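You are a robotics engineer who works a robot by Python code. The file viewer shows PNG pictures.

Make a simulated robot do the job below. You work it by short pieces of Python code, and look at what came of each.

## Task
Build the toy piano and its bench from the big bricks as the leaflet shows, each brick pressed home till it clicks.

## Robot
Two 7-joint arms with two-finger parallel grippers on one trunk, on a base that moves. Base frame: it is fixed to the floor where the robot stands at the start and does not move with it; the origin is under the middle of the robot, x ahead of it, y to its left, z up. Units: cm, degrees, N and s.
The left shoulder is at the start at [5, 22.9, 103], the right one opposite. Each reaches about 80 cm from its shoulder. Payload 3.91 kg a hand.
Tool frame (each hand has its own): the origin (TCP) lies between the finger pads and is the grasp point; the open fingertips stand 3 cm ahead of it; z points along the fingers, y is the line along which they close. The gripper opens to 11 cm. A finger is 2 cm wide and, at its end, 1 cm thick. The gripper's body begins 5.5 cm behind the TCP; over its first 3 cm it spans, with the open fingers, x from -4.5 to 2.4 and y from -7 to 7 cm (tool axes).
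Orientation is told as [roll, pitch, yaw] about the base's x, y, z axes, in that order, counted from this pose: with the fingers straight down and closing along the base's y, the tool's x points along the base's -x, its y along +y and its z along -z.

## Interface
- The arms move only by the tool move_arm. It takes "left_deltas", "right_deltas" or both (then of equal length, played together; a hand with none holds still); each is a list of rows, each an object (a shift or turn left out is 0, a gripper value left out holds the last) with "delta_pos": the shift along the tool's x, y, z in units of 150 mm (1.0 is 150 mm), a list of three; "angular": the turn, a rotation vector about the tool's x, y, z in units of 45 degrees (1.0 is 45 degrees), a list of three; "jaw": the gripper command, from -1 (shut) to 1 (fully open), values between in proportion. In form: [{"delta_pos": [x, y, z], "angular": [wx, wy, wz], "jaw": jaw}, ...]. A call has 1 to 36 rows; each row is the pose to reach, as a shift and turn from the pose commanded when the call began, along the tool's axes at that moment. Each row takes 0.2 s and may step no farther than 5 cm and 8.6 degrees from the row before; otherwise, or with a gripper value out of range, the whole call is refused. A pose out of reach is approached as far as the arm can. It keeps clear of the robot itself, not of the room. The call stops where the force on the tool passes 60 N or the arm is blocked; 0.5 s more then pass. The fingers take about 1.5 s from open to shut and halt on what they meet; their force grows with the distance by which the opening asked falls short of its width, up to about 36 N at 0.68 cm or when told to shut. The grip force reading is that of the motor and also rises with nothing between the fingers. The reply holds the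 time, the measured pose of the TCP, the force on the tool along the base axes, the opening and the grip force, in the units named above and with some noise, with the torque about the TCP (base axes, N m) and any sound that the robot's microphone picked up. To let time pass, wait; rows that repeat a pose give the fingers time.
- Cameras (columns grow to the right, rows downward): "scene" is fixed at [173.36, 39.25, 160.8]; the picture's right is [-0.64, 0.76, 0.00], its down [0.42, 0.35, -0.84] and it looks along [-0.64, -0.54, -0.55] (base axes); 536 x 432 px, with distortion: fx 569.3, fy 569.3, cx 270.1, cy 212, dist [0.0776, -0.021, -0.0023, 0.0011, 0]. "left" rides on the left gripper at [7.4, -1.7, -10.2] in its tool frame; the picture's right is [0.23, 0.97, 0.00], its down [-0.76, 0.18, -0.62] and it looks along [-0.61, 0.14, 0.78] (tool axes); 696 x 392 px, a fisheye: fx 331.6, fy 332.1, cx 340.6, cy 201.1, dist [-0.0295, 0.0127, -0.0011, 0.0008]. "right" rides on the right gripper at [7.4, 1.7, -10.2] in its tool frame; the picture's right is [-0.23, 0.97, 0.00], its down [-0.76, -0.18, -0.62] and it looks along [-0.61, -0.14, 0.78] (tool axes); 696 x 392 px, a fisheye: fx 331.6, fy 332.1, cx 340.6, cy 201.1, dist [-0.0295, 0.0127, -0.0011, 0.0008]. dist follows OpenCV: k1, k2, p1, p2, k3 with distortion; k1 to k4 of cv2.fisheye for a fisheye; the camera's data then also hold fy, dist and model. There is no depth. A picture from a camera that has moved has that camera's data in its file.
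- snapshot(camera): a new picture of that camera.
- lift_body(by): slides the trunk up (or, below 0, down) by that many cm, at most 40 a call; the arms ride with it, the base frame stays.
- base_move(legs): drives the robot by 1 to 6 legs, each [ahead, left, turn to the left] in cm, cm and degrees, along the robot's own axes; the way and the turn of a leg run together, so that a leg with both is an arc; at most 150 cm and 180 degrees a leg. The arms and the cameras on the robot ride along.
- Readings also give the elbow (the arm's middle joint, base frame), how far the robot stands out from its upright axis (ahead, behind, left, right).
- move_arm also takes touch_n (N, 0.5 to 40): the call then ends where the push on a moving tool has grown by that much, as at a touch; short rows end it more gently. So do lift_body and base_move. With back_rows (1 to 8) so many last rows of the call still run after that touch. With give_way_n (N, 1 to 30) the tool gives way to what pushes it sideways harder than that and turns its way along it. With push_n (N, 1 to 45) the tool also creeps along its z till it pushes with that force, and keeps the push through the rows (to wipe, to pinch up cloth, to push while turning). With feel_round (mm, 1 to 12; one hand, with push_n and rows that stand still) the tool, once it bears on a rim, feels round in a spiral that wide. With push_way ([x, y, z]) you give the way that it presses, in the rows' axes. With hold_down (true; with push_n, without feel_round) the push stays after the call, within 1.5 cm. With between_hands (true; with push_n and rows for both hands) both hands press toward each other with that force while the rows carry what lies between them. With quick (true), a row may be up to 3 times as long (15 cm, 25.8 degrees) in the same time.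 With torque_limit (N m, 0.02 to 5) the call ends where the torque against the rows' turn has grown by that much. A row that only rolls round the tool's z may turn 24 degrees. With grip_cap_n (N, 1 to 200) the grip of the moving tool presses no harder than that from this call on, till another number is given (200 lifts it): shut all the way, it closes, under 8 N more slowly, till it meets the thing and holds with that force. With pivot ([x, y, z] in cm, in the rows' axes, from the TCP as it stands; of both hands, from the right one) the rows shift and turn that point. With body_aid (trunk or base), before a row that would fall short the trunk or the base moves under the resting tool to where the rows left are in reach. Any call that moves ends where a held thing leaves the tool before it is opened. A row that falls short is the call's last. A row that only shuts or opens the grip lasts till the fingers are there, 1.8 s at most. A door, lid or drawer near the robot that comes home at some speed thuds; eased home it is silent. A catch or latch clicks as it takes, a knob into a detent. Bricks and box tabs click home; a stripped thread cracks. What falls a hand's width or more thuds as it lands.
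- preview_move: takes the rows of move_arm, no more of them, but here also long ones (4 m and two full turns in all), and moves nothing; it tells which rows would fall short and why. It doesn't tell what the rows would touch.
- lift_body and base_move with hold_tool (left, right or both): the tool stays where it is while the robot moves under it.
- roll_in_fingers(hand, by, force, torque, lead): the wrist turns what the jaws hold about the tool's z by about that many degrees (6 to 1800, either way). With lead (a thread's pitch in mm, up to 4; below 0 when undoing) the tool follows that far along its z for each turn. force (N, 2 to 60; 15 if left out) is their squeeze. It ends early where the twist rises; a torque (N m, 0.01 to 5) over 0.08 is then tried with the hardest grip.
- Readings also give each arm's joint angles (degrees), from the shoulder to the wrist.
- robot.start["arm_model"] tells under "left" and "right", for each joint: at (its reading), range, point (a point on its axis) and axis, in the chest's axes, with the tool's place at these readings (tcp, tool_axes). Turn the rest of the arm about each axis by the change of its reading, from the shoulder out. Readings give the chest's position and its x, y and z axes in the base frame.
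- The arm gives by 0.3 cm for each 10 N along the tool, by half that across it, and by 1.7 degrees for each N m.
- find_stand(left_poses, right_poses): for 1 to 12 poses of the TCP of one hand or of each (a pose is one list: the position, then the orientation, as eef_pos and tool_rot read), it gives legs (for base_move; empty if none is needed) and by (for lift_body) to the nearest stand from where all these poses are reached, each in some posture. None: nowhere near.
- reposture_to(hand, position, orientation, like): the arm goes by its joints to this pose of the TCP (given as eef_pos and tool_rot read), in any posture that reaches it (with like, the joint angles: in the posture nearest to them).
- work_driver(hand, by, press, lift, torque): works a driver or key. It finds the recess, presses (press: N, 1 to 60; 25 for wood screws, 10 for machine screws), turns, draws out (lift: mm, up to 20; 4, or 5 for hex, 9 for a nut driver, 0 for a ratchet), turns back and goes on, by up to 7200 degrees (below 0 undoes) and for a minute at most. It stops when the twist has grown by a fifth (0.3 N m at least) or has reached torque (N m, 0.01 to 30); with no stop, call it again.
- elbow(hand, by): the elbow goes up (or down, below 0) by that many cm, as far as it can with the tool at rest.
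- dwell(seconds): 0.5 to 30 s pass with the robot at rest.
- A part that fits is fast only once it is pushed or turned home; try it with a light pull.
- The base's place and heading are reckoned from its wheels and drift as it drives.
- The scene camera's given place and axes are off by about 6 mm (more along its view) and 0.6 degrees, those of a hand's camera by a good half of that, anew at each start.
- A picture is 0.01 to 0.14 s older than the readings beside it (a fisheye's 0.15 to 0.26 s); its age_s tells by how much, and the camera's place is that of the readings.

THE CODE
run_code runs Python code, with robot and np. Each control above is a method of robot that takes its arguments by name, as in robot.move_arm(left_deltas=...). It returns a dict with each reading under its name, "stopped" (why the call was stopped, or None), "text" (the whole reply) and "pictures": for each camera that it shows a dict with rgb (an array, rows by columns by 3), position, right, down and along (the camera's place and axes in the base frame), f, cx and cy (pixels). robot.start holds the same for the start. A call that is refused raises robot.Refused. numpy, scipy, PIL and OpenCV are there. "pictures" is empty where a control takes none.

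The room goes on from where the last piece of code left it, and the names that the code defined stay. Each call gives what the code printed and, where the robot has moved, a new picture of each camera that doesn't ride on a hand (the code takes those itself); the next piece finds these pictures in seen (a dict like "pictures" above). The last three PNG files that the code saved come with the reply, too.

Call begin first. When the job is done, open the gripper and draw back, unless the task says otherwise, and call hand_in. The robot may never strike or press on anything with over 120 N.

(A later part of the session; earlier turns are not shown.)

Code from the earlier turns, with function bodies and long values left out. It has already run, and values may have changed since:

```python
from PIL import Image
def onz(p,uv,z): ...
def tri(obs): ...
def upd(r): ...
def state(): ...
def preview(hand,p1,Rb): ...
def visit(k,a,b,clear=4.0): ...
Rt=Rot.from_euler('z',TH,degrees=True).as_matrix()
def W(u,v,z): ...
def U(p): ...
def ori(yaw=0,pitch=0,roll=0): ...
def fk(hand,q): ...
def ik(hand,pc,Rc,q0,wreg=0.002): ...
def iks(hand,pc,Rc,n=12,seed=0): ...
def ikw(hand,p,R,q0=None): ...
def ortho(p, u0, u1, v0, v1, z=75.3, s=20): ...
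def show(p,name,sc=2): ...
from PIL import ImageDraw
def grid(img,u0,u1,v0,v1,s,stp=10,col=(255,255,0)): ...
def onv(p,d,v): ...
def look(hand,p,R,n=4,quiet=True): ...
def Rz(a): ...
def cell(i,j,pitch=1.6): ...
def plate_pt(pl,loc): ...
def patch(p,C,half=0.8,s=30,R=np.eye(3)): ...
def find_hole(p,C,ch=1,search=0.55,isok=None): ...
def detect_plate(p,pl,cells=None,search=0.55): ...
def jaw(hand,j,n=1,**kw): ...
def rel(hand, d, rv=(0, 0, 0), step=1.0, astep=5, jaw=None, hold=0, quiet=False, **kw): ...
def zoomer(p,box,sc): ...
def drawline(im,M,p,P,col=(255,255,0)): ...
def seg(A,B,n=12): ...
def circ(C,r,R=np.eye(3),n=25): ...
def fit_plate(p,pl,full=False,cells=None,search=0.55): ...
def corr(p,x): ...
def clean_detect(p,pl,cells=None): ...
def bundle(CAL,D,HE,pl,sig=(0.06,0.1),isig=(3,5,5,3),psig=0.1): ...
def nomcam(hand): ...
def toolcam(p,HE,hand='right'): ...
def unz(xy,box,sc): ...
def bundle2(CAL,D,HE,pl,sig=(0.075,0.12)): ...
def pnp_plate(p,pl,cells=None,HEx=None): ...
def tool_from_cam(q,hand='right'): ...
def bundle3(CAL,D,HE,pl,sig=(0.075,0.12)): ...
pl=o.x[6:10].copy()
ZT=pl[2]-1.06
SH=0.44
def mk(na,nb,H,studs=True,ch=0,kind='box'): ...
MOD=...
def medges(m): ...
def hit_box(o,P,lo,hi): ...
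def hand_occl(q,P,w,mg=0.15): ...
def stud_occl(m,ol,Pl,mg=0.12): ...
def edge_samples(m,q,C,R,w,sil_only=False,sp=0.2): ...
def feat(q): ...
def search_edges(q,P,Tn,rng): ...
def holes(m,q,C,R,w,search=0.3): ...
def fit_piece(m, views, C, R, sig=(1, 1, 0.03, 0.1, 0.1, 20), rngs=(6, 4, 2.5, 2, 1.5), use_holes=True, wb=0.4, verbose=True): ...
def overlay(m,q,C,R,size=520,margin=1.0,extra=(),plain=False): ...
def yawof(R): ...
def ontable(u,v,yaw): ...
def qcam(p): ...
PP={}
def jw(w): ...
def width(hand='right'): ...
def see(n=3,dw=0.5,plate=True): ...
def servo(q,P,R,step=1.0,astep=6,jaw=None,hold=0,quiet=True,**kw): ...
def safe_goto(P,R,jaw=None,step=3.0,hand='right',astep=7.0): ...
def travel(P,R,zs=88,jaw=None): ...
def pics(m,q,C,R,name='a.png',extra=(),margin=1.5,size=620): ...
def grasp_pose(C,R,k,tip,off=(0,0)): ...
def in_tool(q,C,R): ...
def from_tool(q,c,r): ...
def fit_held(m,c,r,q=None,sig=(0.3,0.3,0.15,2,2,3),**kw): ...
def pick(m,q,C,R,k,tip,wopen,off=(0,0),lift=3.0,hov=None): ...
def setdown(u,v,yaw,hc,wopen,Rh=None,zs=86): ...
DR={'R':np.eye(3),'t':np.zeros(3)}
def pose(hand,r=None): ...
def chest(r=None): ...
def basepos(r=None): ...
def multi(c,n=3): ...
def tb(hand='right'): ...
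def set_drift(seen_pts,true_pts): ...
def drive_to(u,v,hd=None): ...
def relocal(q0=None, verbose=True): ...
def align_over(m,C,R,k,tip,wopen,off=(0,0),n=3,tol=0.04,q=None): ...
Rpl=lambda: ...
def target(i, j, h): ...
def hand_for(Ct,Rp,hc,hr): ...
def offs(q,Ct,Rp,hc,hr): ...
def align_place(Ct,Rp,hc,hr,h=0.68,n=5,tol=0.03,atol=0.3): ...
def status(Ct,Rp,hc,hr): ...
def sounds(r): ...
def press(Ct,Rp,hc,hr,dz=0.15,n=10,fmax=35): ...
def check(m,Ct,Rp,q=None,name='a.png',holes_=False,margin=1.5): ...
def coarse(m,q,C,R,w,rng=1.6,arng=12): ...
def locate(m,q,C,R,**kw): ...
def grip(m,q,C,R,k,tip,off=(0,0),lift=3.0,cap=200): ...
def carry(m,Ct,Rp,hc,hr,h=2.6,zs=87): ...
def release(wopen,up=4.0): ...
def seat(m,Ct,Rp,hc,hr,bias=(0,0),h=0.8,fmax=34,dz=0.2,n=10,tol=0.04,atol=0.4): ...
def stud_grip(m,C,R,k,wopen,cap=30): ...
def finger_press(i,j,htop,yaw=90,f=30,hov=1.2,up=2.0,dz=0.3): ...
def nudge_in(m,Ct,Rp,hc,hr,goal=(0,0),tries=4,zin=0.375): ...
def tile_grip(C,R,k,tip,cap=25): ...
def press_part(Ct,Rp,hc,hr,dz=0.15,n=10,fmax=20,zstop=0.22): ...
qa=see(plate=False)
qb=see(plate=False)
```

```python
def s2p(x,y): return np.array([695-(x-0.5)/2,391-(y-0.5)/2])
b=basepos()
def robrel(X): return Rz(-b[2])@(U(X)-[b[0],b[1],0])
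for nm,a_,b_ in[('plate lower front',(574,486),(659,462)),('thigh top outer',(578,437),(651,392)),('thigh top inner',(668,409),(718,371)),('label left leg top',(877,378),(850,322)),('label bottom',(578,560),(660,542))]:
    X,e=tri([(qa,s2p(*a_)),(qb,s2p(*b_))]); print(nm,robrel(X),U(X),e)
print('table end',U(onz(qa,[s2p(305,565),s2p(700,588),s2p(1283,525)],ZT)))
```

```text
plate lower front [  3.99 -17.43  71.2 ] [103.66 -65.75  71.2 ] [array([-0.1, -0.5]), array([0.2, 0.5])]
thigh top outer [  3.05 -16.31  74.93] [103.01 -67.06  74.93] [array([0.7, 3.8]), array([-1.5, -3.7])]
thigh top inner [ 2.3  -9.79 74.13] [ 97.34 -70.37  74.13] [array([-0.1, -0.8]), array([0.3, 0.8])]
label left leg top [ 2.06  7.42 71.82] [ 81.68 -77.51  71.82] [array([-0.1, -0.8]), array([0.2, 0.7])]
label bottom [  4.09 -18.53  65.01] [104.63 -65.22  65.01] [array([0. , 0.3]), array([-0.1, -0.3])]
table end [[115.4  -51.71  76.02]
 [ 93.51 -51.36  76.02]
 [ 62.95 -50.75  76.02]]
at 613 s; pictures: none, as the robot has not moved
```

```python
safe_goto(W(102,-36,90),ori(-30,0)); safe_goto(W(104,-32,93),ori(60,0)); print(state()['right_joint angles'])
drive_to(89.5,-75.5,143); tb()
r=upd(robot.lift_body(by=-4)); tb(); print(chest()[0][2])
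travel(W(78,-29,88),ori(90),zs=89); print(state()['right_joint angles'])
def grid_check(name='a.png'):
    q=see(plate=False); im=ortho(q,62,88,-40,-12,pl[2],30); im=grid(im,62,88,-40,-12,30,5); d=ImageDraw.Draw(im)
    for i in range(8):
        for j in range(10):
            c=U(plate_pt(pl,cell(i,j))[0]); x=(-12-c[1])*30;y=(88-c[0])*30; d.ellipse([x-2,y-2,x+2,y+2],fill=(255,0,255))
    im.save(name); return q
q=grid_check()
```

```text
[56.8, 74.5, -72.5, 123.3, -105.4, 82.5, -78.2]
base [ 89.39 -75.68 122.21] stopped in leg 2: the robot was blocked (the scanner: something stands in the base's way); the commanded pose is now the measured one
right t 622.6 uvz [ 96.93 -29.21  93.03] rpy [ 0.1 -0.2 68.8] F [-0.1  0.5 -0.3] T [ 0.01 -0.01  0.02] w 10.99 gf 0.1 stop: stopped in leg 2: the robot was blocked (the scanner: something stands in the base's way); the commanded pose  
right t 623.7 uvz [ 96.98 -29.32  89.06] rpy [ 0.1 -0.2 68.8] F [ 0.8 -0.4 -1. ] T [ 0.   -0.02  0.01] w 10.99 gf 0.0 stop:  
117.46999999999998
[64.3, 37.8, -75.5, 99.8, -110.2, 91.7, -88.1]
at 627 s; pictures: scene, a.png
```

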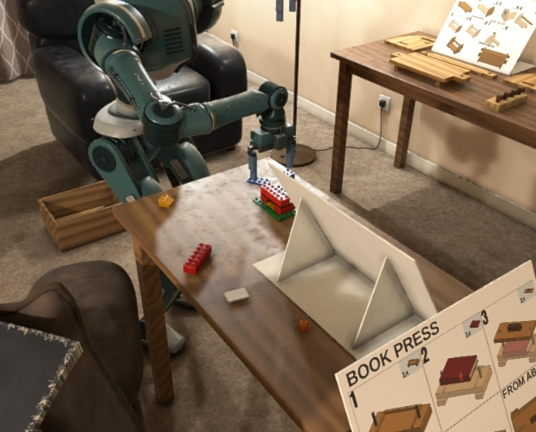

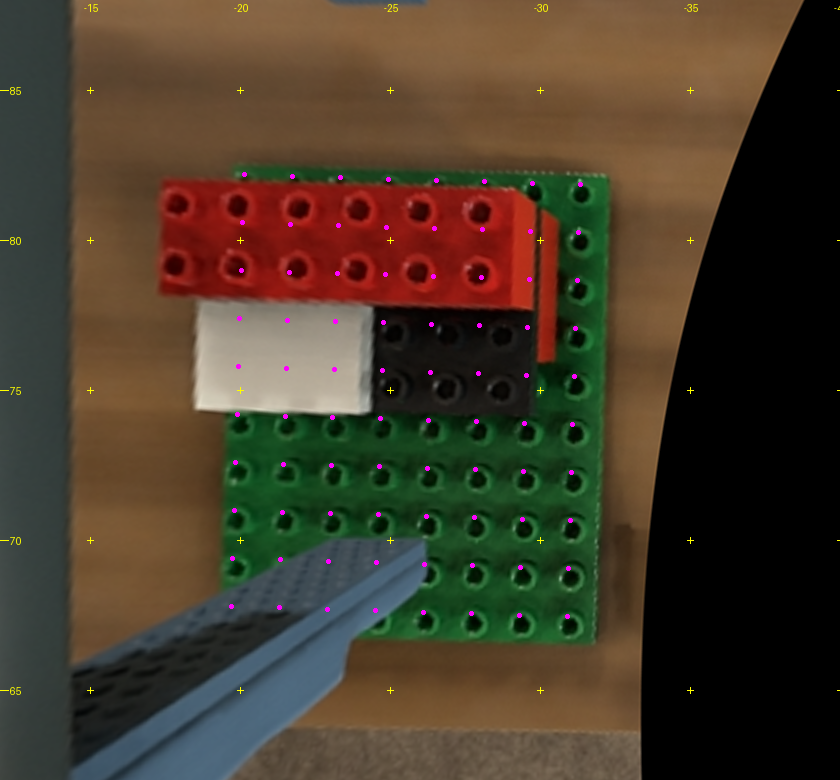

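```python
DR['t']=DR['t']+W(0.28,0,0); relocal()
r=upd(robot.lift_body(by=5)); print(chest()[0][2])
m=MOD['slope']
C,R=coarse(m,qa,*ontable(103,-45,-48),11,arng=20); C,R=fit_piece(m,[(qa,11),(qb,11)],C,R,rngs=(3,2,1.5),use_holes=False); print(U(C),yawof(R))
Image.fromarray(np.vstack([np.hstack([overlay(m,q_,C,R,450,0.5,plain=True),overlay(m,q_,C,R,450,0.5)]) for q_ in(qa,qb)])).save('a.png'); PP['slope']=(C,R)
```

```text
plate seen at [ 74.76 -25.57  77.03  -1.6 ] 37
drift turn -0.10516980104516432 shift [0.05 0.04 0.  ]
122.36999999999999
  edges 104 med 0.28 holes 0 0.00
  edges 105 med 0.26 holes 0 0.00
[103.17 -45.03  76.04] -54.862641144553024
at 628 s; pictures: scene, a.png
```

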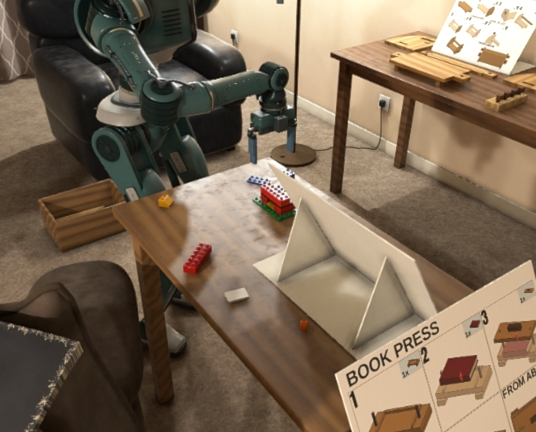

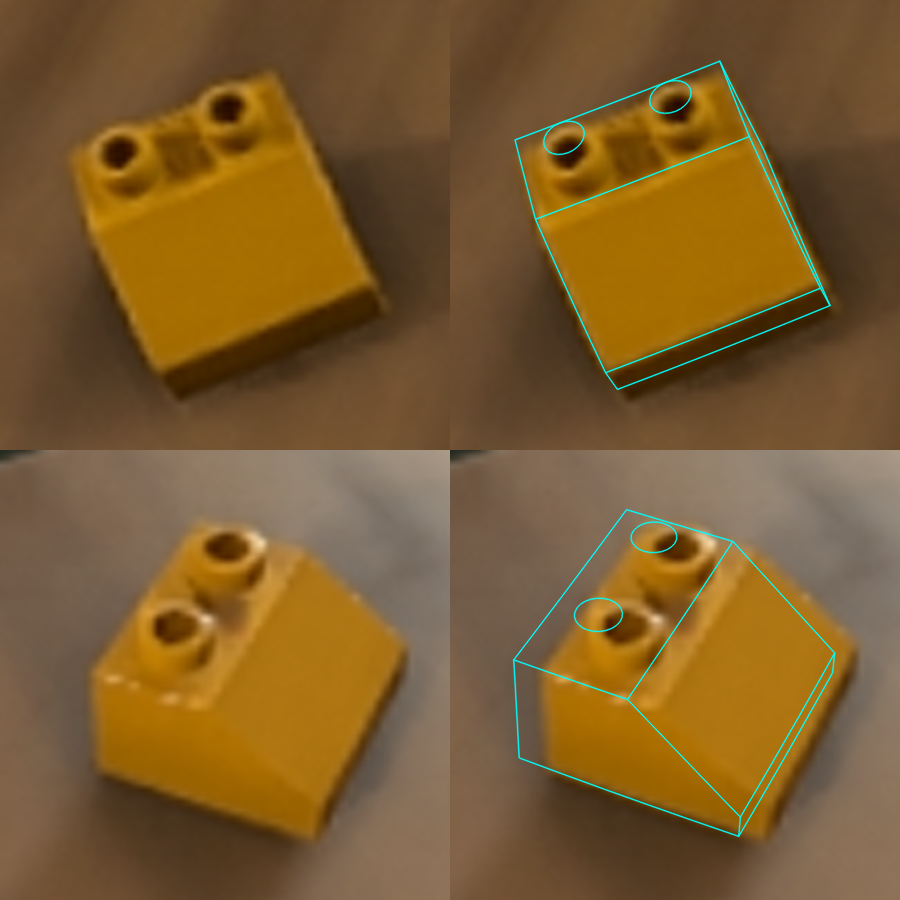

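```python
m['lip']=0.6
safe_goto(W(92,-34,91),ori(0),jaw=jw(7)); travel(W(102,-43.5,84.5),ori(-55),zs=86); print(state()['right_joint angles'])
q=see(plate=False); C,R=locate(m,q,C,R); pics(m,q,C,R,'b.png',margin=0.5)
q,C,R=align_over(m,C,R,0,2.9,5.0,tol=0.12); pics(m,q,C,R,margin=0.5)
```

```text
[22.4, 78.1, -71.7, 139.3, -136.7, 70.6, 64.5]
  edges 107 med 0.20 holes 2 0.12
located [103.02 -44.65  76.03] -53.4
  edges 107 med 0.24 holes 2 0.10
  off by [ 0.93 -1.31 -2.55] [-0.08  0.21  1.25]
  edges 107 med 0.35 holes 2 0.13
  off by [ 0.04 -0.08 -0.21] [ 0.34 -0.13  0.42]
  edges 85 med 0.30 holes 2 0.08
  off by [0.01 0.03 0.13] [-0.04  0.29 -0.1 ]
at 638 s; pictures: scene, b.png, a.png
```

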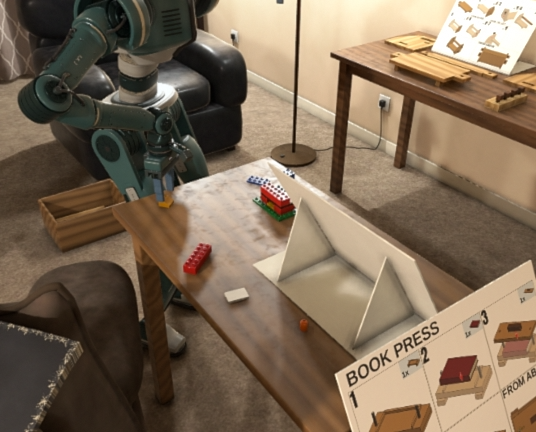

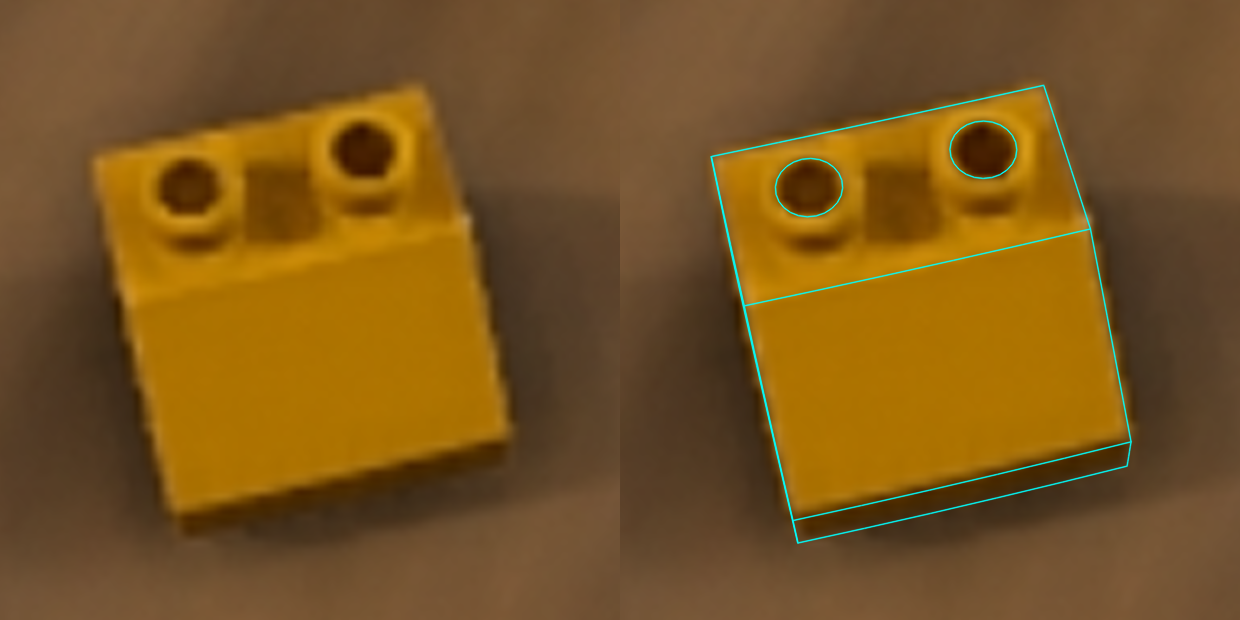

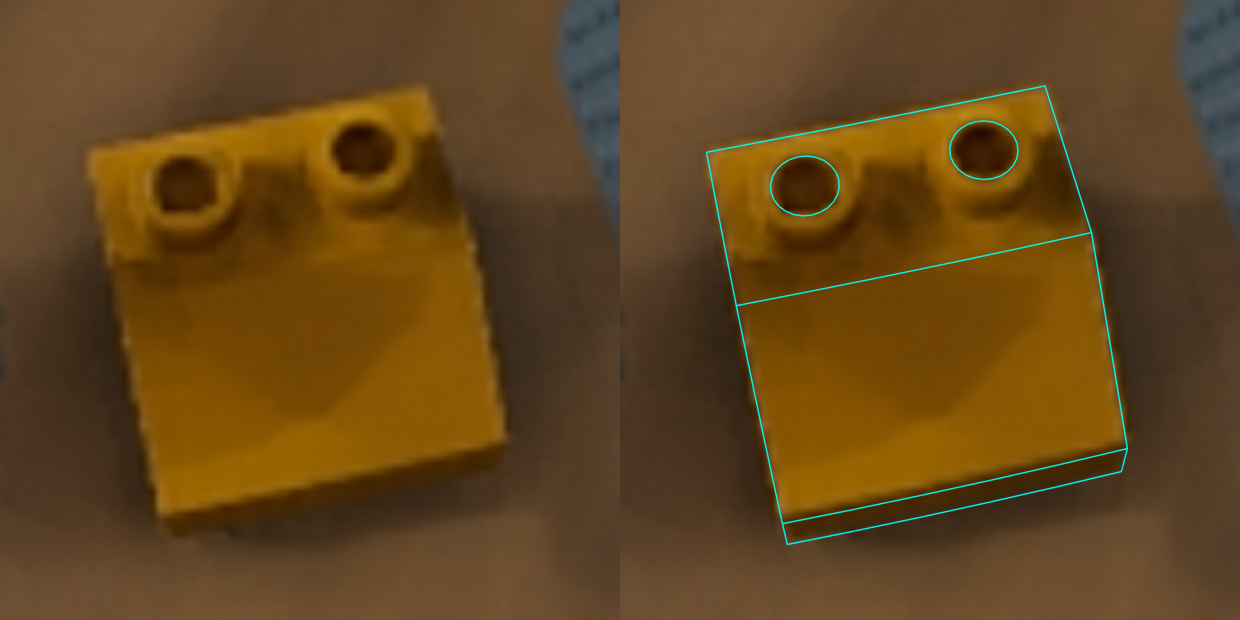

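```python
m['lip']=0.66
q,C,R,hc,hr1=grip(m,q,C,R,0,0.5)
safe_goto(W(100,-40,84.5),ori(-40))
setdown(91,-24,0,hc,4.6,zs=85)
q=see(plate=False); C,R=locate(m,q,*ontable(91,-24,0),rng=0.6,arng=4); PP['slope']=(C,R); pics(m,q,C,R)
travel(W(88,-32,92),ori(70),zs=92,jaw=jw(8)); print(state()['right_joint angles'])
```

```text
edges 106 med 0.35 holes 2 0.09
  at grip, off by [-0.03 -0.09 -0.04] [ 0.   -0.43 -0.04]
right t 641.8 uvz [102.97 -44.74  79.44] rpy [ -0.4   0.1 -53.2] F [-1.3 -0.3  0. ] T [-0.01 -0.05  0.01] w 3.04 gf 35.8 stop:  
  edges 84 med 0.29 holes 0 0.00
  in hand: pos [-0.1  -0.01  3.61] turn [-0.23  0.34  0.55]
right t 650.4 uvz [ 90.83 -23.97  79.57] rpy [ 0.  -0.2 -0.2] F [-0.1 -0.9 -0.1] T [ 0.02 -0.03 -0.01] w 3.04 gf 35.8 stop: stopped in row 13 (right hand): the force on the tool changed by as much as was asked; the commanded pose now  
right t 652.8 uvz [ 90.92 -24.06  84.05] rpy [ 0.  -0.1 -0.2] F [-0.1  0.2 -0.7] T [0.04 0.02 0.  ] w 4.65 gf 0.1 stop:  
  edges 87 med 0.21 holes 2 0.11
located [ 91.04 -23.94  75.97] -0.2
[56.0, 55.2, -72.5, 118.4, -111.8, 89.3, -67.4]
at 657 s; pictures: scene, a.png
```

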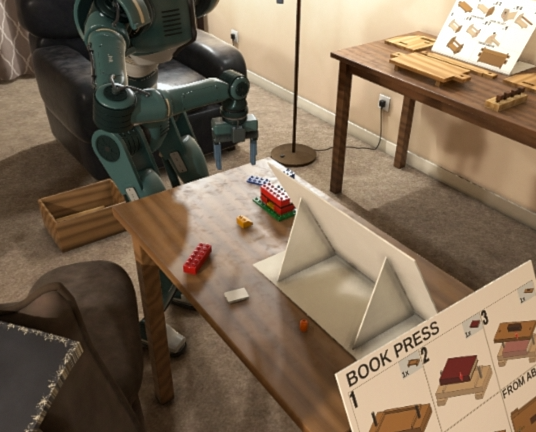

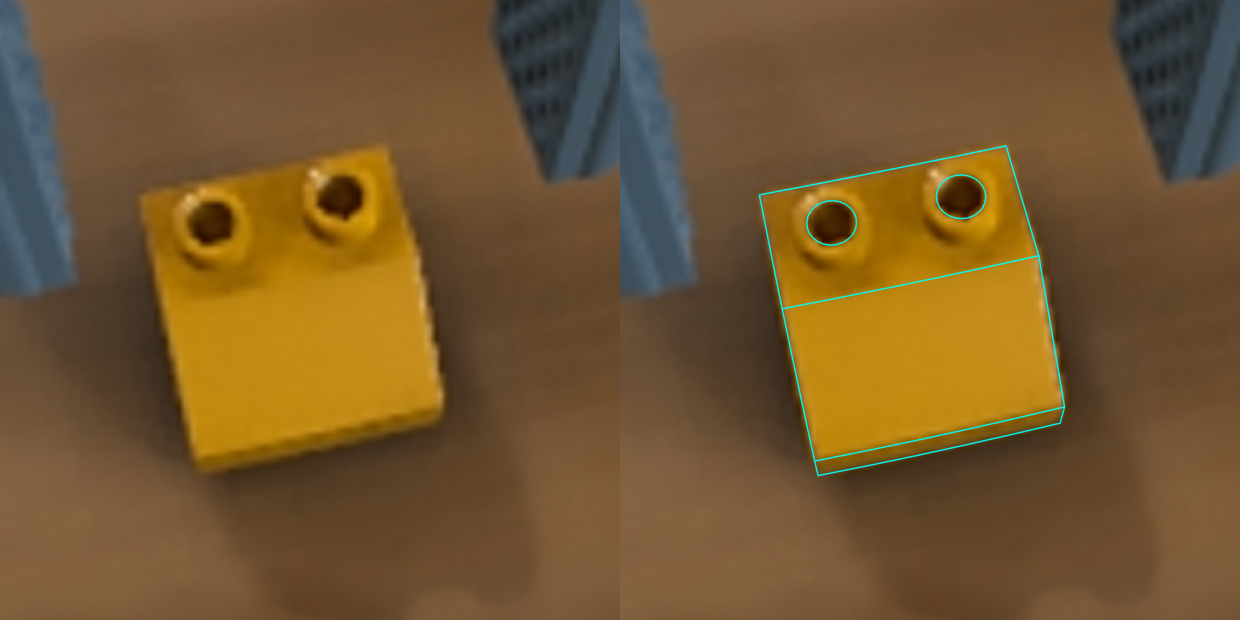

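```python
r=drive_to(92,-90,175)
if not r['stopped']: r=drive_to(101,-82)
tb(); print(state()['right_joint angles'])
print(preview('right',W(80,-32,90),ori(90)))
```

```text
base [ 91.73 -90.59 177.3 ] None
base [101.54 -81.46 177.4 ] None
right t 662.7 uvz [ 64.61 -57.84  91.81] rpy [ -0.2  -0.1 125. ] F [ 0.2  0.5 -0.1] T [0.02 0.02 0.  ] w 8.02 gf 0.0 stop:  
[56.0, 55.2, -72.5, 118.4, -111.7, 89.3, -67.3]
every row is in reach
at 663 s; pictures: scene
```

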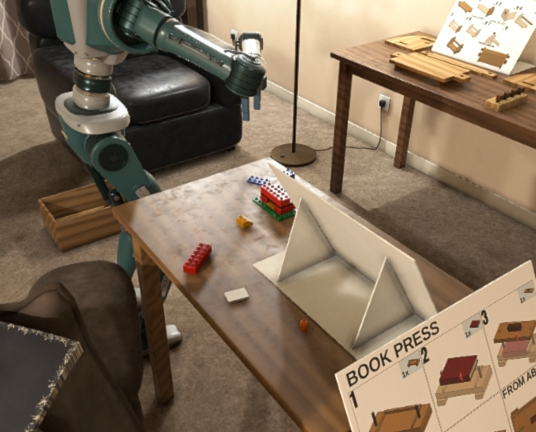

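```python
safe_goto(W(78,-29,90),ori(90),jaw=1); print(state()['right_joint angles']); q=grid_check()
```

```text
[42.9, 104.0, -78.4, 111.3, -92.7, 54.0, -83.4]
at 667 s; pictures: scene, a.png
```

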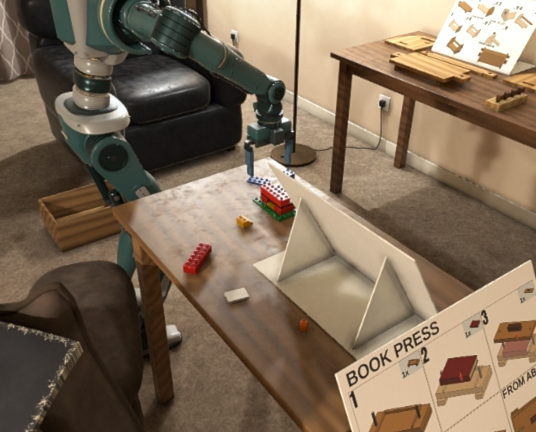

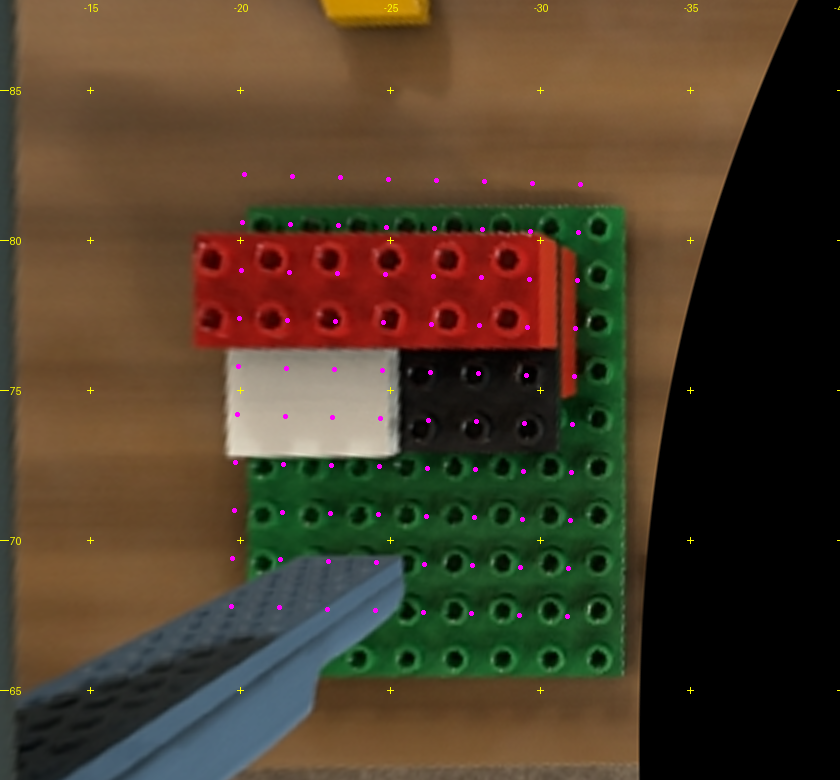

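```python
def fix_from_px(d):
    set_drift([(88-y/30,-12-x/30) for x,y in d.values()],[U(plate_pt(pl,cell(*k))[0])[:2] for k in d]); relocal(); print(basepos())
fix_from_px({(7,9):(598,227),(7,0):(598,659),(0,9):(262,226)})
for v in(-77.5,-74.5):
    r=drive_to(103,v)
    if r['stopped']: break
safe_goto(W(78,-29,90),ori(90)); q=grid_check()
```

```text
drift turn -1.6443354389631408 shift [1.51 0.74 0.  ]
plate seen at [ 74.79 -25.51  77.02  -1.62] 36
drift turn -0.088267062100645 shift [ 0.02 -0.01  0.  ]
[101.48 -81.47 175.67]
base [102.27 -78.   175.67] None
base [102.28 -77.98 175.67] stopped in leg 1: the robot was blocked (the scanner: something stands in the base's way); the commanded pose is now the measured one
at 671 s; pictures: scene, a.png
```

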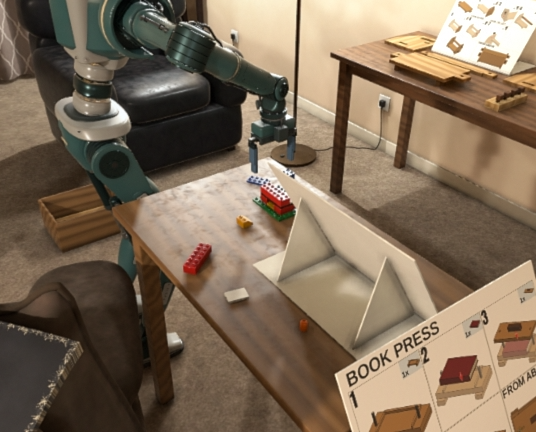

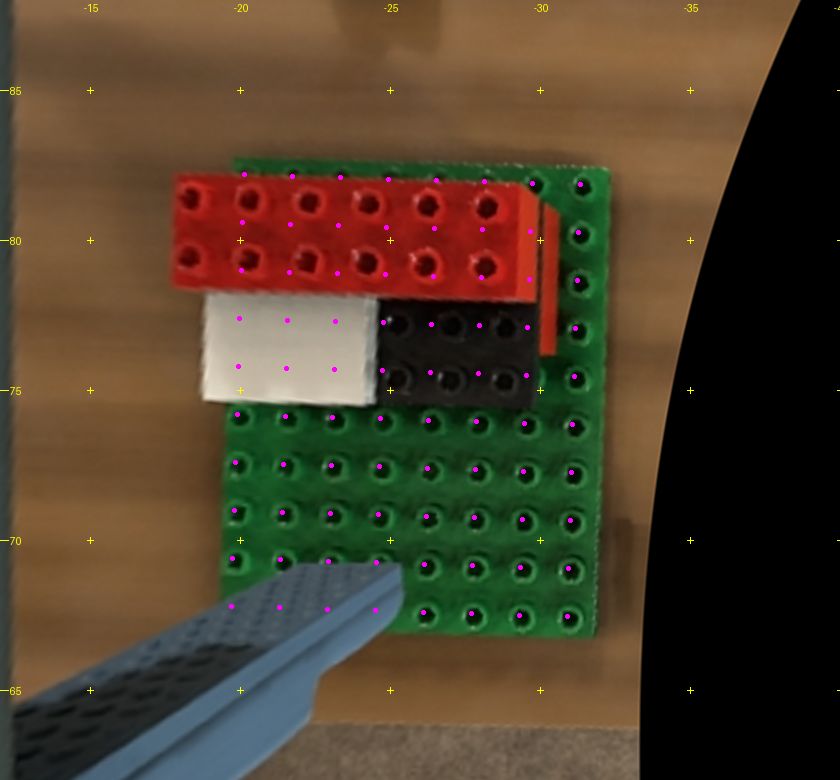

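```python
relocal()
LP=np.array([[80+16*s,v,76+28*s] for s in np.linspace(0,1,15) for v in np.arange(-9,36,1.5)]+[[99+(92-99)*s,v,76+(98-76)*s] for s in np.linspace(0,1,15) for v in(-0.5,25)])
def segd(P,A,B):
    t=np.clip((P-A)@(B-A)/((B-A)@(B-A)),0,1); return np.linalg.norm(P-(A+t[:,None]*(B-A)),axis=1).min()
def clear(qj=None):
    qj=state()['right_joint angles'] if qj is None else qj; cp,cA=chest(); p,R,pts=fk('right',qj); pts=U(pts@cA.T+cp); T=U(cA@p+cp); R=Rt.T@cA@R
    L=(LP-T)@R; d=np.linalg.norm(np.maximum(np.abs(L-[-1,0,-9.5])-[3.5,7.5,4],0),axis=1).min()
    return dict(elbow=pts[3].round(0),wrist=pts[5].round(0),upper=round(segd(LP,pts[1],pts[3])-6,1),fore=round(segd(LP,pts[3],pts[5])-5,1),hand=round(segd(LP,pts[5],T-8*R[:,2])-5,1),body=round(d,1),cam=round(np.linalg.norm(L-[7.4,1.7,-10.2],axis=1).min()-3,1))
safe_goto(W(95,-27,98),ori(60))
r=upd(robot.lift_body(by=-10)); tb(); print(chest()[0][2],r['right_joint angles'],clear())
for nm,P_,R_ in[('tile',W(108.3,-2,79.3),ori(-100)),('tile',W(108.3,-2,79.3),ori(80)),('or top',W(102.5,13,79.2),ori(-80,45)),('or below',W(102.5,13,79.2),ori(100,-45)),('or below35',W(102.5,13.3,79.4),ori(100,-38))]:
    qj,e,mg=ikw('right',P_,R_); print(nm,qj.round(0),round(e,2),round(mg),clear(qj))
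```

```text
plate seen at [ 74.72 -25.6   77.04  -1.72] 37
drift turn 0.008414632445230925 shift [0.1  0.07 0.  ]
right t 675.0 uvz [ 95.17 -27.17  88.17] rpy [ 0.1  0.1 60. ] F [-0.6  0.7  0. ] T [0.04 0.01 0.01] w 11.03 gf 0.0 stop:  
112.22999999999999 [46.4, 137.4, -88.4, 132.7, -84.4, 47.7, -70.8] {'elbow': array([117., -33., 127.]), 'wrist': array([ 95., -27., 107.]), 'upper': np.float64(33.0), 'fore': np.float64(13.4), 'hand': np.float64(13.2), 'body': np.float64(10.5), 'cam': np.float64(20.9)}
tile [-12. 104. -94.  59.  21.  47. -10.] 0.0 43 {'elbow': array([101., -24., 118.]), 'wrist': array([108.,  -2.,  98.]), 'upper': np.float64(14.8), 'fore': np.float64(4.8), 'hand': np.float64(7.4), 'body': np.float64(4.5), 'cam': np.float64(13.7)}
tile [  92.  121. -121.   59.  -75.   65. -149.] 0.0 23 {'elbow': array([116., -28., 111.]), 'wrist': array([108.,  -2.,  98.]), 'upper': np.float64(22.7), 'fore': np.float64(8.6), 'hand': np.float64(7.4), 'body': np.float64(4.5), 'cam': np.float64(10.2)}
or top [-10.  92. -84.  45.  78.  13. -85.] 0.0 43 {'elbow': array([102., -24., 111.]), 'wrist': array([105.,  -0.,  93.]), 'upper': np.float64(11.4), 'fore': np.float64(3.2), 'hand': np.float64(4.7), 'body': np.float64(1.2), 'cam': np.float64(10.5)}
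or below [ -12.   92.  -82.   45. -101.  -13.  -86.] 0.0 43 {'elbow': array([102., -23., 111.]), 'wrist': array([105.,  -0.,  93.]), 'upper': np.float64(11.3), 'fore': np.float64(3.1), 'hand': np.float64(4.7), 'body': np.float64(1.9), 'cam': np.float64(2.5)}
or below35 [ -12.   90.  -79.   36. -148.  -19.  -41.] 0.0 16 {'elbow': array([102., -24., 110.]), 'wrist': array([105.,   2.,  94.]), 'upper': np.float64(11.0), 'fore': np.float64(2.7), 'hand': np.float64(5.6), 'body': np.float64(3.0), 'cam': np.float64(3.1)}
at 675 s; pictures: scene
```

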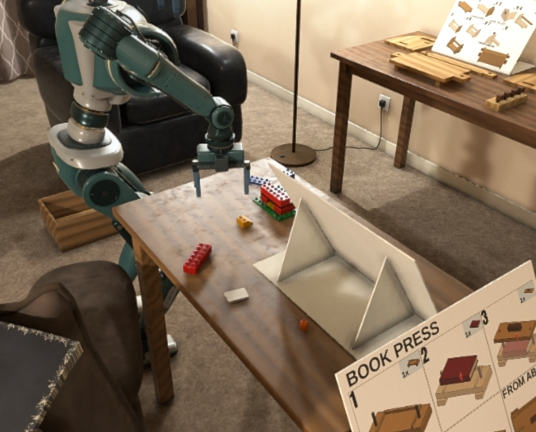

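```python
def mv(P,R,jaw=None,step=2.0):
    safe_goto(P,R,jaw=jaw,step=step,astep=6); print(U(pose('right')[0]),state()['right_joint angles'],{k:(float(v) if np.ndim(v)==0 else v) for k,v in clear().items()})
mv(W(109,-20,88),ori(80)); mv(W(110,-10,88),ori(85,-5)); mv(W(110,-3,87),ori(95,-15))
qa=see(plate=False); show(qa,'a.png')
```

```text
[109.02 -20.12  87.97] [45.4, 146.8, -106.6, 115.2, -63.3, 39.9, -134.2] {'elbow': array([119., -37., 129.]), 'wrist': array([109., -20., 107.]), 'upper': 36.6, 'fore': 12.3, 'hand': 12.1, 'body': 8.8, 'cam': 18.5}
[109.99  -9.86  87.86] [51.5, 137.8, -105.2, 94.2, -61.1, 46.3, -146.9] {'elbow': array([119., -34., 125.]), 'wrist': array([110., -12., 107.]), 'upper': 33.1, 'fore': 9.3, 'hand': 9.0, 'body': 7.0, 'cam': 13.1}
[109.9   -3.09  87.21] [57.9, 132.7, -107.6, 83.5, -65.0, 39.9, -158.1] {'elbow': array([118., -32., 122.]), 'wrist': array([110.,  -8., 105.]), 'upper': 30.6, 'fore': 9.6, 'hand': 9.4, 'body': 7.0, 'cam': 13.4}
at 680 s; pictures: scene, a.png
```

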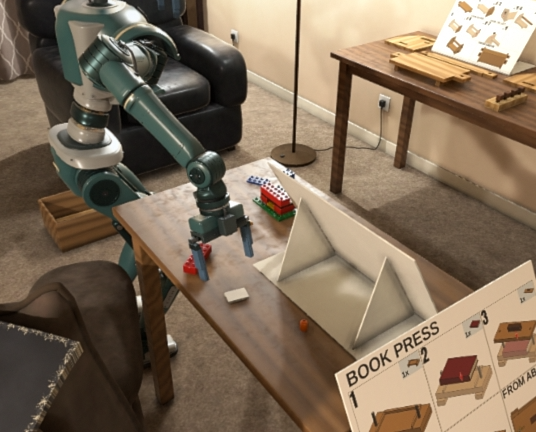

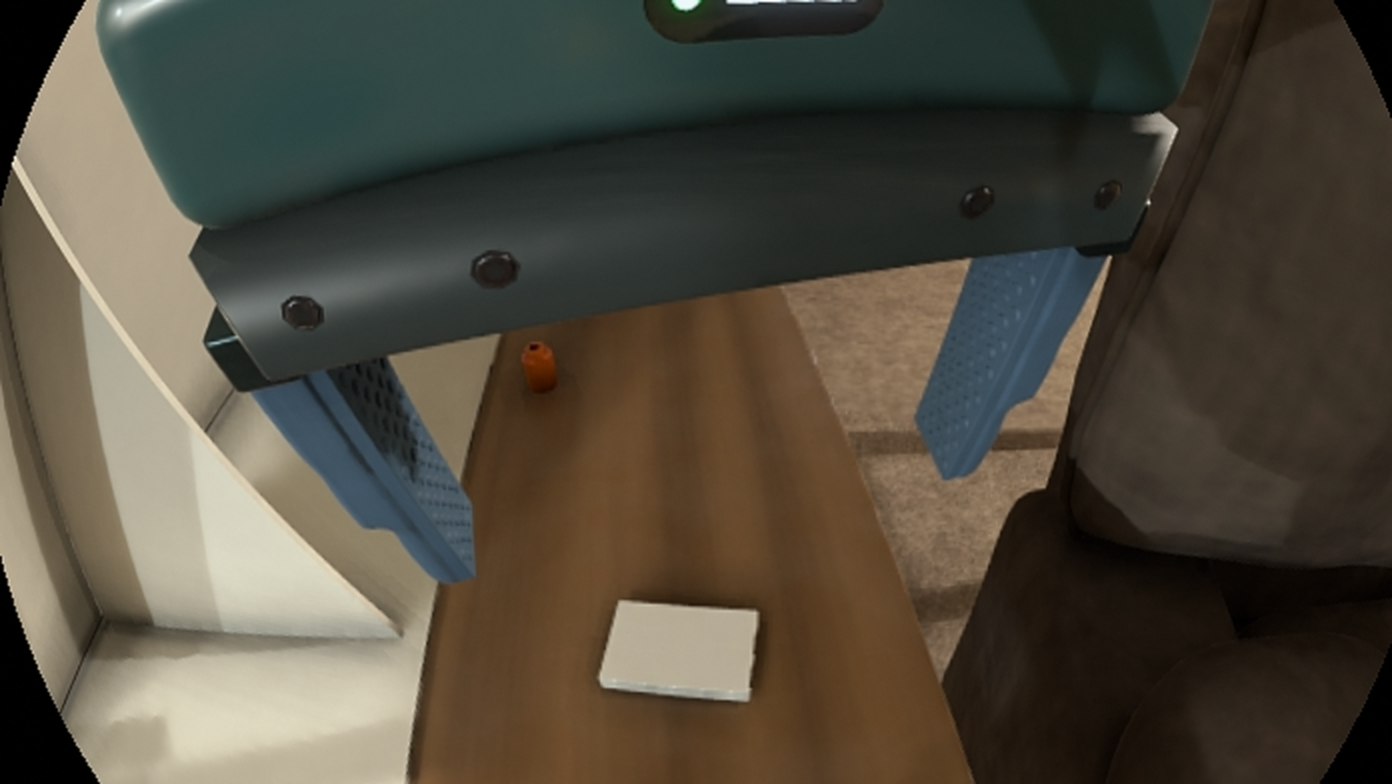

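```python
mo=MOD['rnd']
X=onz(qa,[s2p(534,347)],ZT+1.92+SH)[0]; print(U(X))
Co,Ro=fit_piece(mo,[(qa,11)],np.r_[X[:2],ZT],Rt,sig=(1,1,0.05,0.1,0.1,0.1),rngs=(3,2,1.5),use_holes=False); print(U(Co))
Ct2,Rt2=locate(MOD['tile'],qa,*ontable(108.5,-1.5,80)); PP['t2']=(Ct2,Rt2)
Image.fromarray(np.hstack([overlay(mo,qa,Co,Ro,450,0.7,plain=True),overlay(mo,qa,Co,Ro,450,0.7),overlay(MOD['tile'],qa,Ct2,Rt2,450)])).save('a.png')
print('stand edge',U(onz(qa,[s2p(497,340),s2p(440,585)],ZT+0.3)),'rib foot',U(onz(qa,[s2p(400,637)],ZT+0.3)))
def tilt_pose(Co,Rh,zc=1.75): return Co+[0,0,zc]-2.0*Rh[:,2]
for yw,pt in[(110,-45),(110,-50),(100,-45),(-70,45),(-70,50)]:
    Rh=ori(yw,pt); P_=tilt_pose(Co,Rh); qj,e,mg=ikw('right',P_,Rh); print(yw,pt,U(P_),qj.round(0),round(e,2),round(mg),{k:(float(v) if np.ndim(v)==0 else v) for k,v in clear(qj).items()})
    if yw>0: print('   ',preview('right',P_+[0,0,2],Rh))
```

```text
[103.05  14.89  78.38]
  edges 23 med 0.09 holes 0 0.00
[103.02  15.04  76.02]
  edges 114 med 0.17 holes 0 0.00
located [108.62  -1.39  76.  ] 75.4
stand edge [[99.92 19.57 76.32]
 [99.72  2.32 76.32]] rib foot [[98.41 -0.04 76.32]]
110 -45 [103.5   13.71  79.18] [ 114.  118. -136.   48.  -90.   18. -172.] 2.6 0 {'elbow': array([113., -27., 106.]), 'wrist': array([106.,  -1.,  93.]), 'upper': 19.2, 'fore': 7.1, 'hand': 5.3, 'body': 2.4, 'cam': 4.0}
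    right hand would fall short: row 6, 7 (row 6: joint 7 at its end (1 is at the shoulder); short by 2.6 cm and 5.0 degrees; another posture of the arm reaches the last pose; with body_aid the robot looks for a place from which the rows are in reach)
110 -50 [103.55  13.6   79.05] [ -15.   87.  -87.   38.  -86.  -27. -101.] 0.0 36 {'elbow': array([103., -24., 109.]), 'wrist': array([109.,  -0.,  91.]), 'upper': 11.0, 'fore': 5.7, 'hand': 6.9, 'body': 4.0, 'cam': 5.3}
    right hand would fall short: row 6, 7 (row 6: joint 7 at its end (1 is at the shoulder); short by 1.6 cm and 3.0 degrees; another posture of the arm reaches the last pose; with body_aid the robot looks for a place from which the rows are in reach)
100 -45 [103.27  13.65  79.18] [ -12.   90.  -83.   41. -109.  -15.  -77.] 0.0 39 {'elbow': array([102., -24., 110.]), 'wrist': array([106.,   0.,  93.]), 'upper': 11.1, 'fore': 3.6, 'hand': 5.6, 'body': 2.9, 'cam': 3.3}
    every row is in reach
-70 45 [103.5   13.71  79.18] [ 140.  121. -124.   34.  -98.   34.  -21.] 0.0 23 {'elbow': array([110., -28., 100.]), 'wrist': array([108.,   1.,  93.]), 'upper': 18.1, 'fore': 8.8, 'hand': 7.3, 'body': 3.7, 'cam': 11.7}
-70 50 [103.55  13.6   79.05] [ 138.  124. -124.   38.  -95.   27.  -22.] 0.0 23 {'elbow': array([112., -29.,  99.]), 'wrist': array([109.,  -0.,  91.]), 'upper': 19.7, 'fore': 8.7, 'hand': 6.9, 'body': 3.3, 'cam': 12.2}
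at 680 s; pictures: scene, a.png
```

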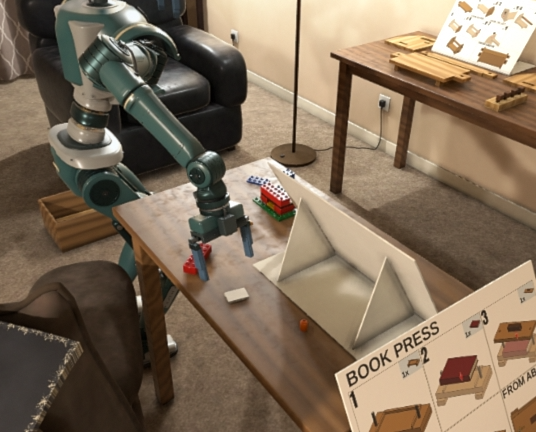

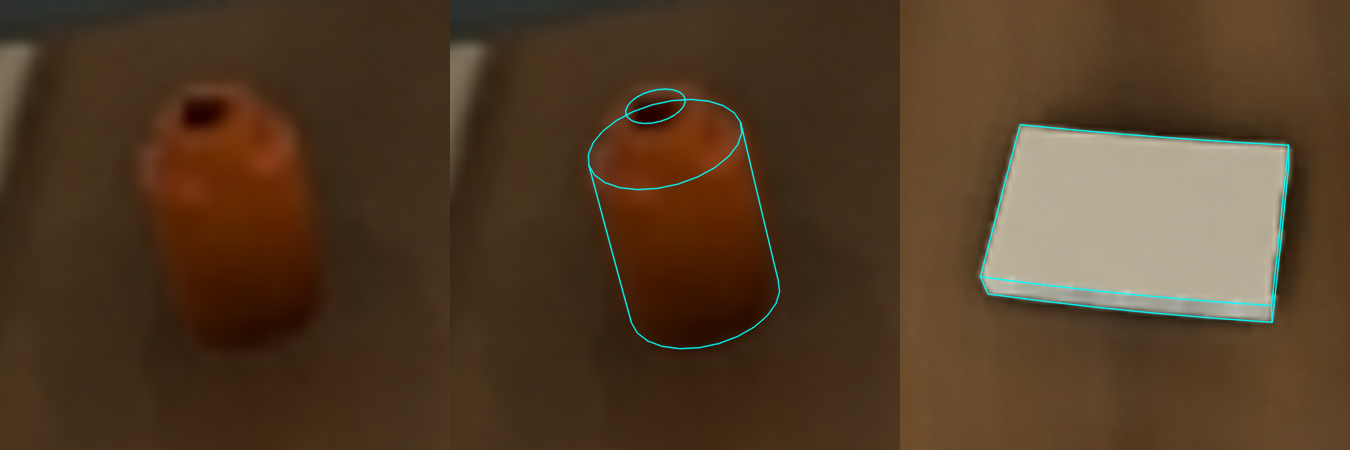

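```python
mv(W(110,-17,88),ori(80),jaw=jw(3.2)); mv(W(110,-17,88),ori(0)); mv(W(110,-15,88),ori(-75))
Rh=ori(-70,45)
mv(W(110,-4,87),ori(-75,25)); mv(W(108,6,84),Rh)
q=see(plate=False); show(q,'a.png')
```

```text
[110.4  -17.08  87.95] [47.7, 144.8, -107.0, 107.8, -59.9, 43.2, -140.6] {'elbow': array([119., -37., 128.]), 'wrist': array([110., -17., 107.]), 'upper': 35.9, 'fore': 11.7, 'hand': 11.5, 'body': 8.4, 'cam': 16.8}
[109.75 -16.91  87.96] [29.6, 139.9, -106.5, 107.5, -36.2, 32.4, -75.7] {'elbow': array([113., -34., 131.]), 'wrist': array([110., -17., 107.]), 'upper': 34.0, 'fore': 11.1, 'hand': 10.9, 'body': 11.6, 'cam': 7.5}
[110.   -14.95  88.03] [14.6, 134.8, -105.5, 103.0, -6.2, 30.2, -24.8] {'elbow': array([107., -32., 132.]), 'wrist': array([110., -15., 107.]), 'upper': 31.4, 'fore': 10.6, 'hand': 10.3, 'body': 8.7, 'cam': 12.0}
[109.87  -4.22  87.06] [33.1, 130.9, -111.8, 92.7, -5.9, 11.4, -31.8] {'elbow': array([112., -31., 128.]), 'wrist': array([112., -12., 104.]), 'upper': 30.0, 'fore': 11.2, 'hand': 10.9, 'body': 8.4, 'cam': 12.5}
[108.03   6.06  83.93] [71.2, 124.6, -124.9, 71.4, -13.5, 4.8, -45.7] {'elbow': array([117., -29., 116.]), 'wrist': array([113.,  -7.,  97.]), 'upper': 26.0, 'fore': 12.8, 'hand': 9.6, 'body': 6.7, 'cam': 13.2}
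at 692 s; pictures: scene, a.png
```

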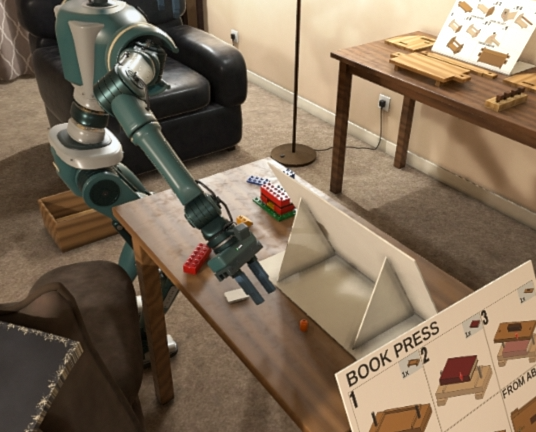

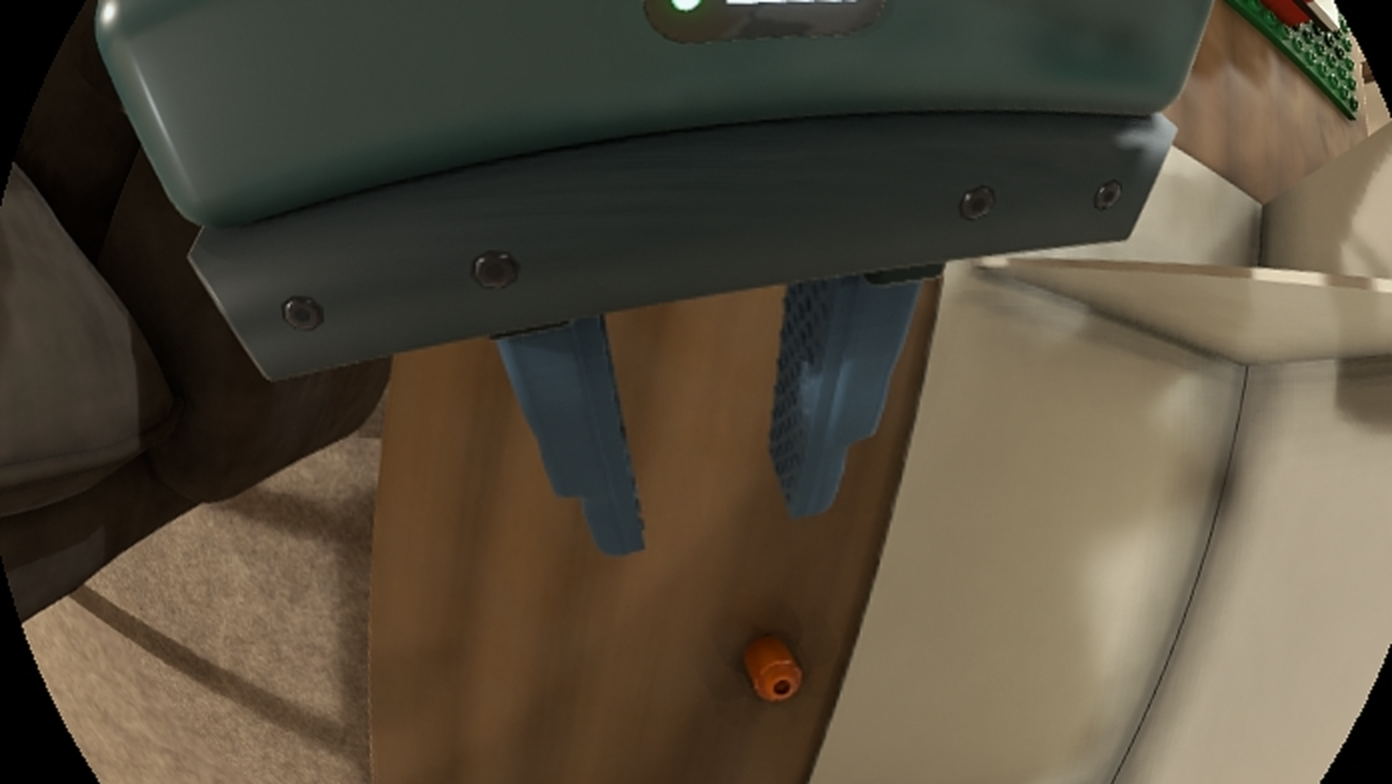

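```python
def fit_round(q,Co,sig=(0.6,0.6,0.06,0.1,0.1,0.1)):
    C,R=fit_piece(mo,[(q,width()+0.1)],Co,Rt,sig=sig,rngs=(4,3,2,1.5),use_holes=True); return C
Co=fit_round(q,Co); print(U(Co))
P_=tilt_pose(Co,Rh,1.85)
mv(P_-4*Rh[:,2],Rh,step=1.0)
q=see(plate=False); Co=fit_round(q,Co); print(U(Co),'in tool',in_tool(q,Co+[0,0,1.85],Rt)[0]); pics(mo,q,Co,Rt,'b.png'); show(q,'a.png')
print(preview('right',tilt_pose(Co,Rh,1.85),Rh))
```

```text
edges 44 med 0.29 holes 1 0.03
[103.01  15.18  76.03]
[104.58  11.49  81.99] [82.3, 111.6, -135.7, 51.3, -11.1, 11.9, -43.9] {'elbow': array([112., -26., 112.]), 'wrist': array([109.,  -1.,  95.]), 'upper': 18.8, 'fore': 9.5, 'hand': 7.7, 'body': 4.0, 'cam': 11.3}
  edges 47 med 0.28 holes 1 0.06
[102.99  15.15  76.06] in tool [-0.12 -0.31  5.84]
every row is in reach
at 694 s; pictures: scene, b.png, a.png
```

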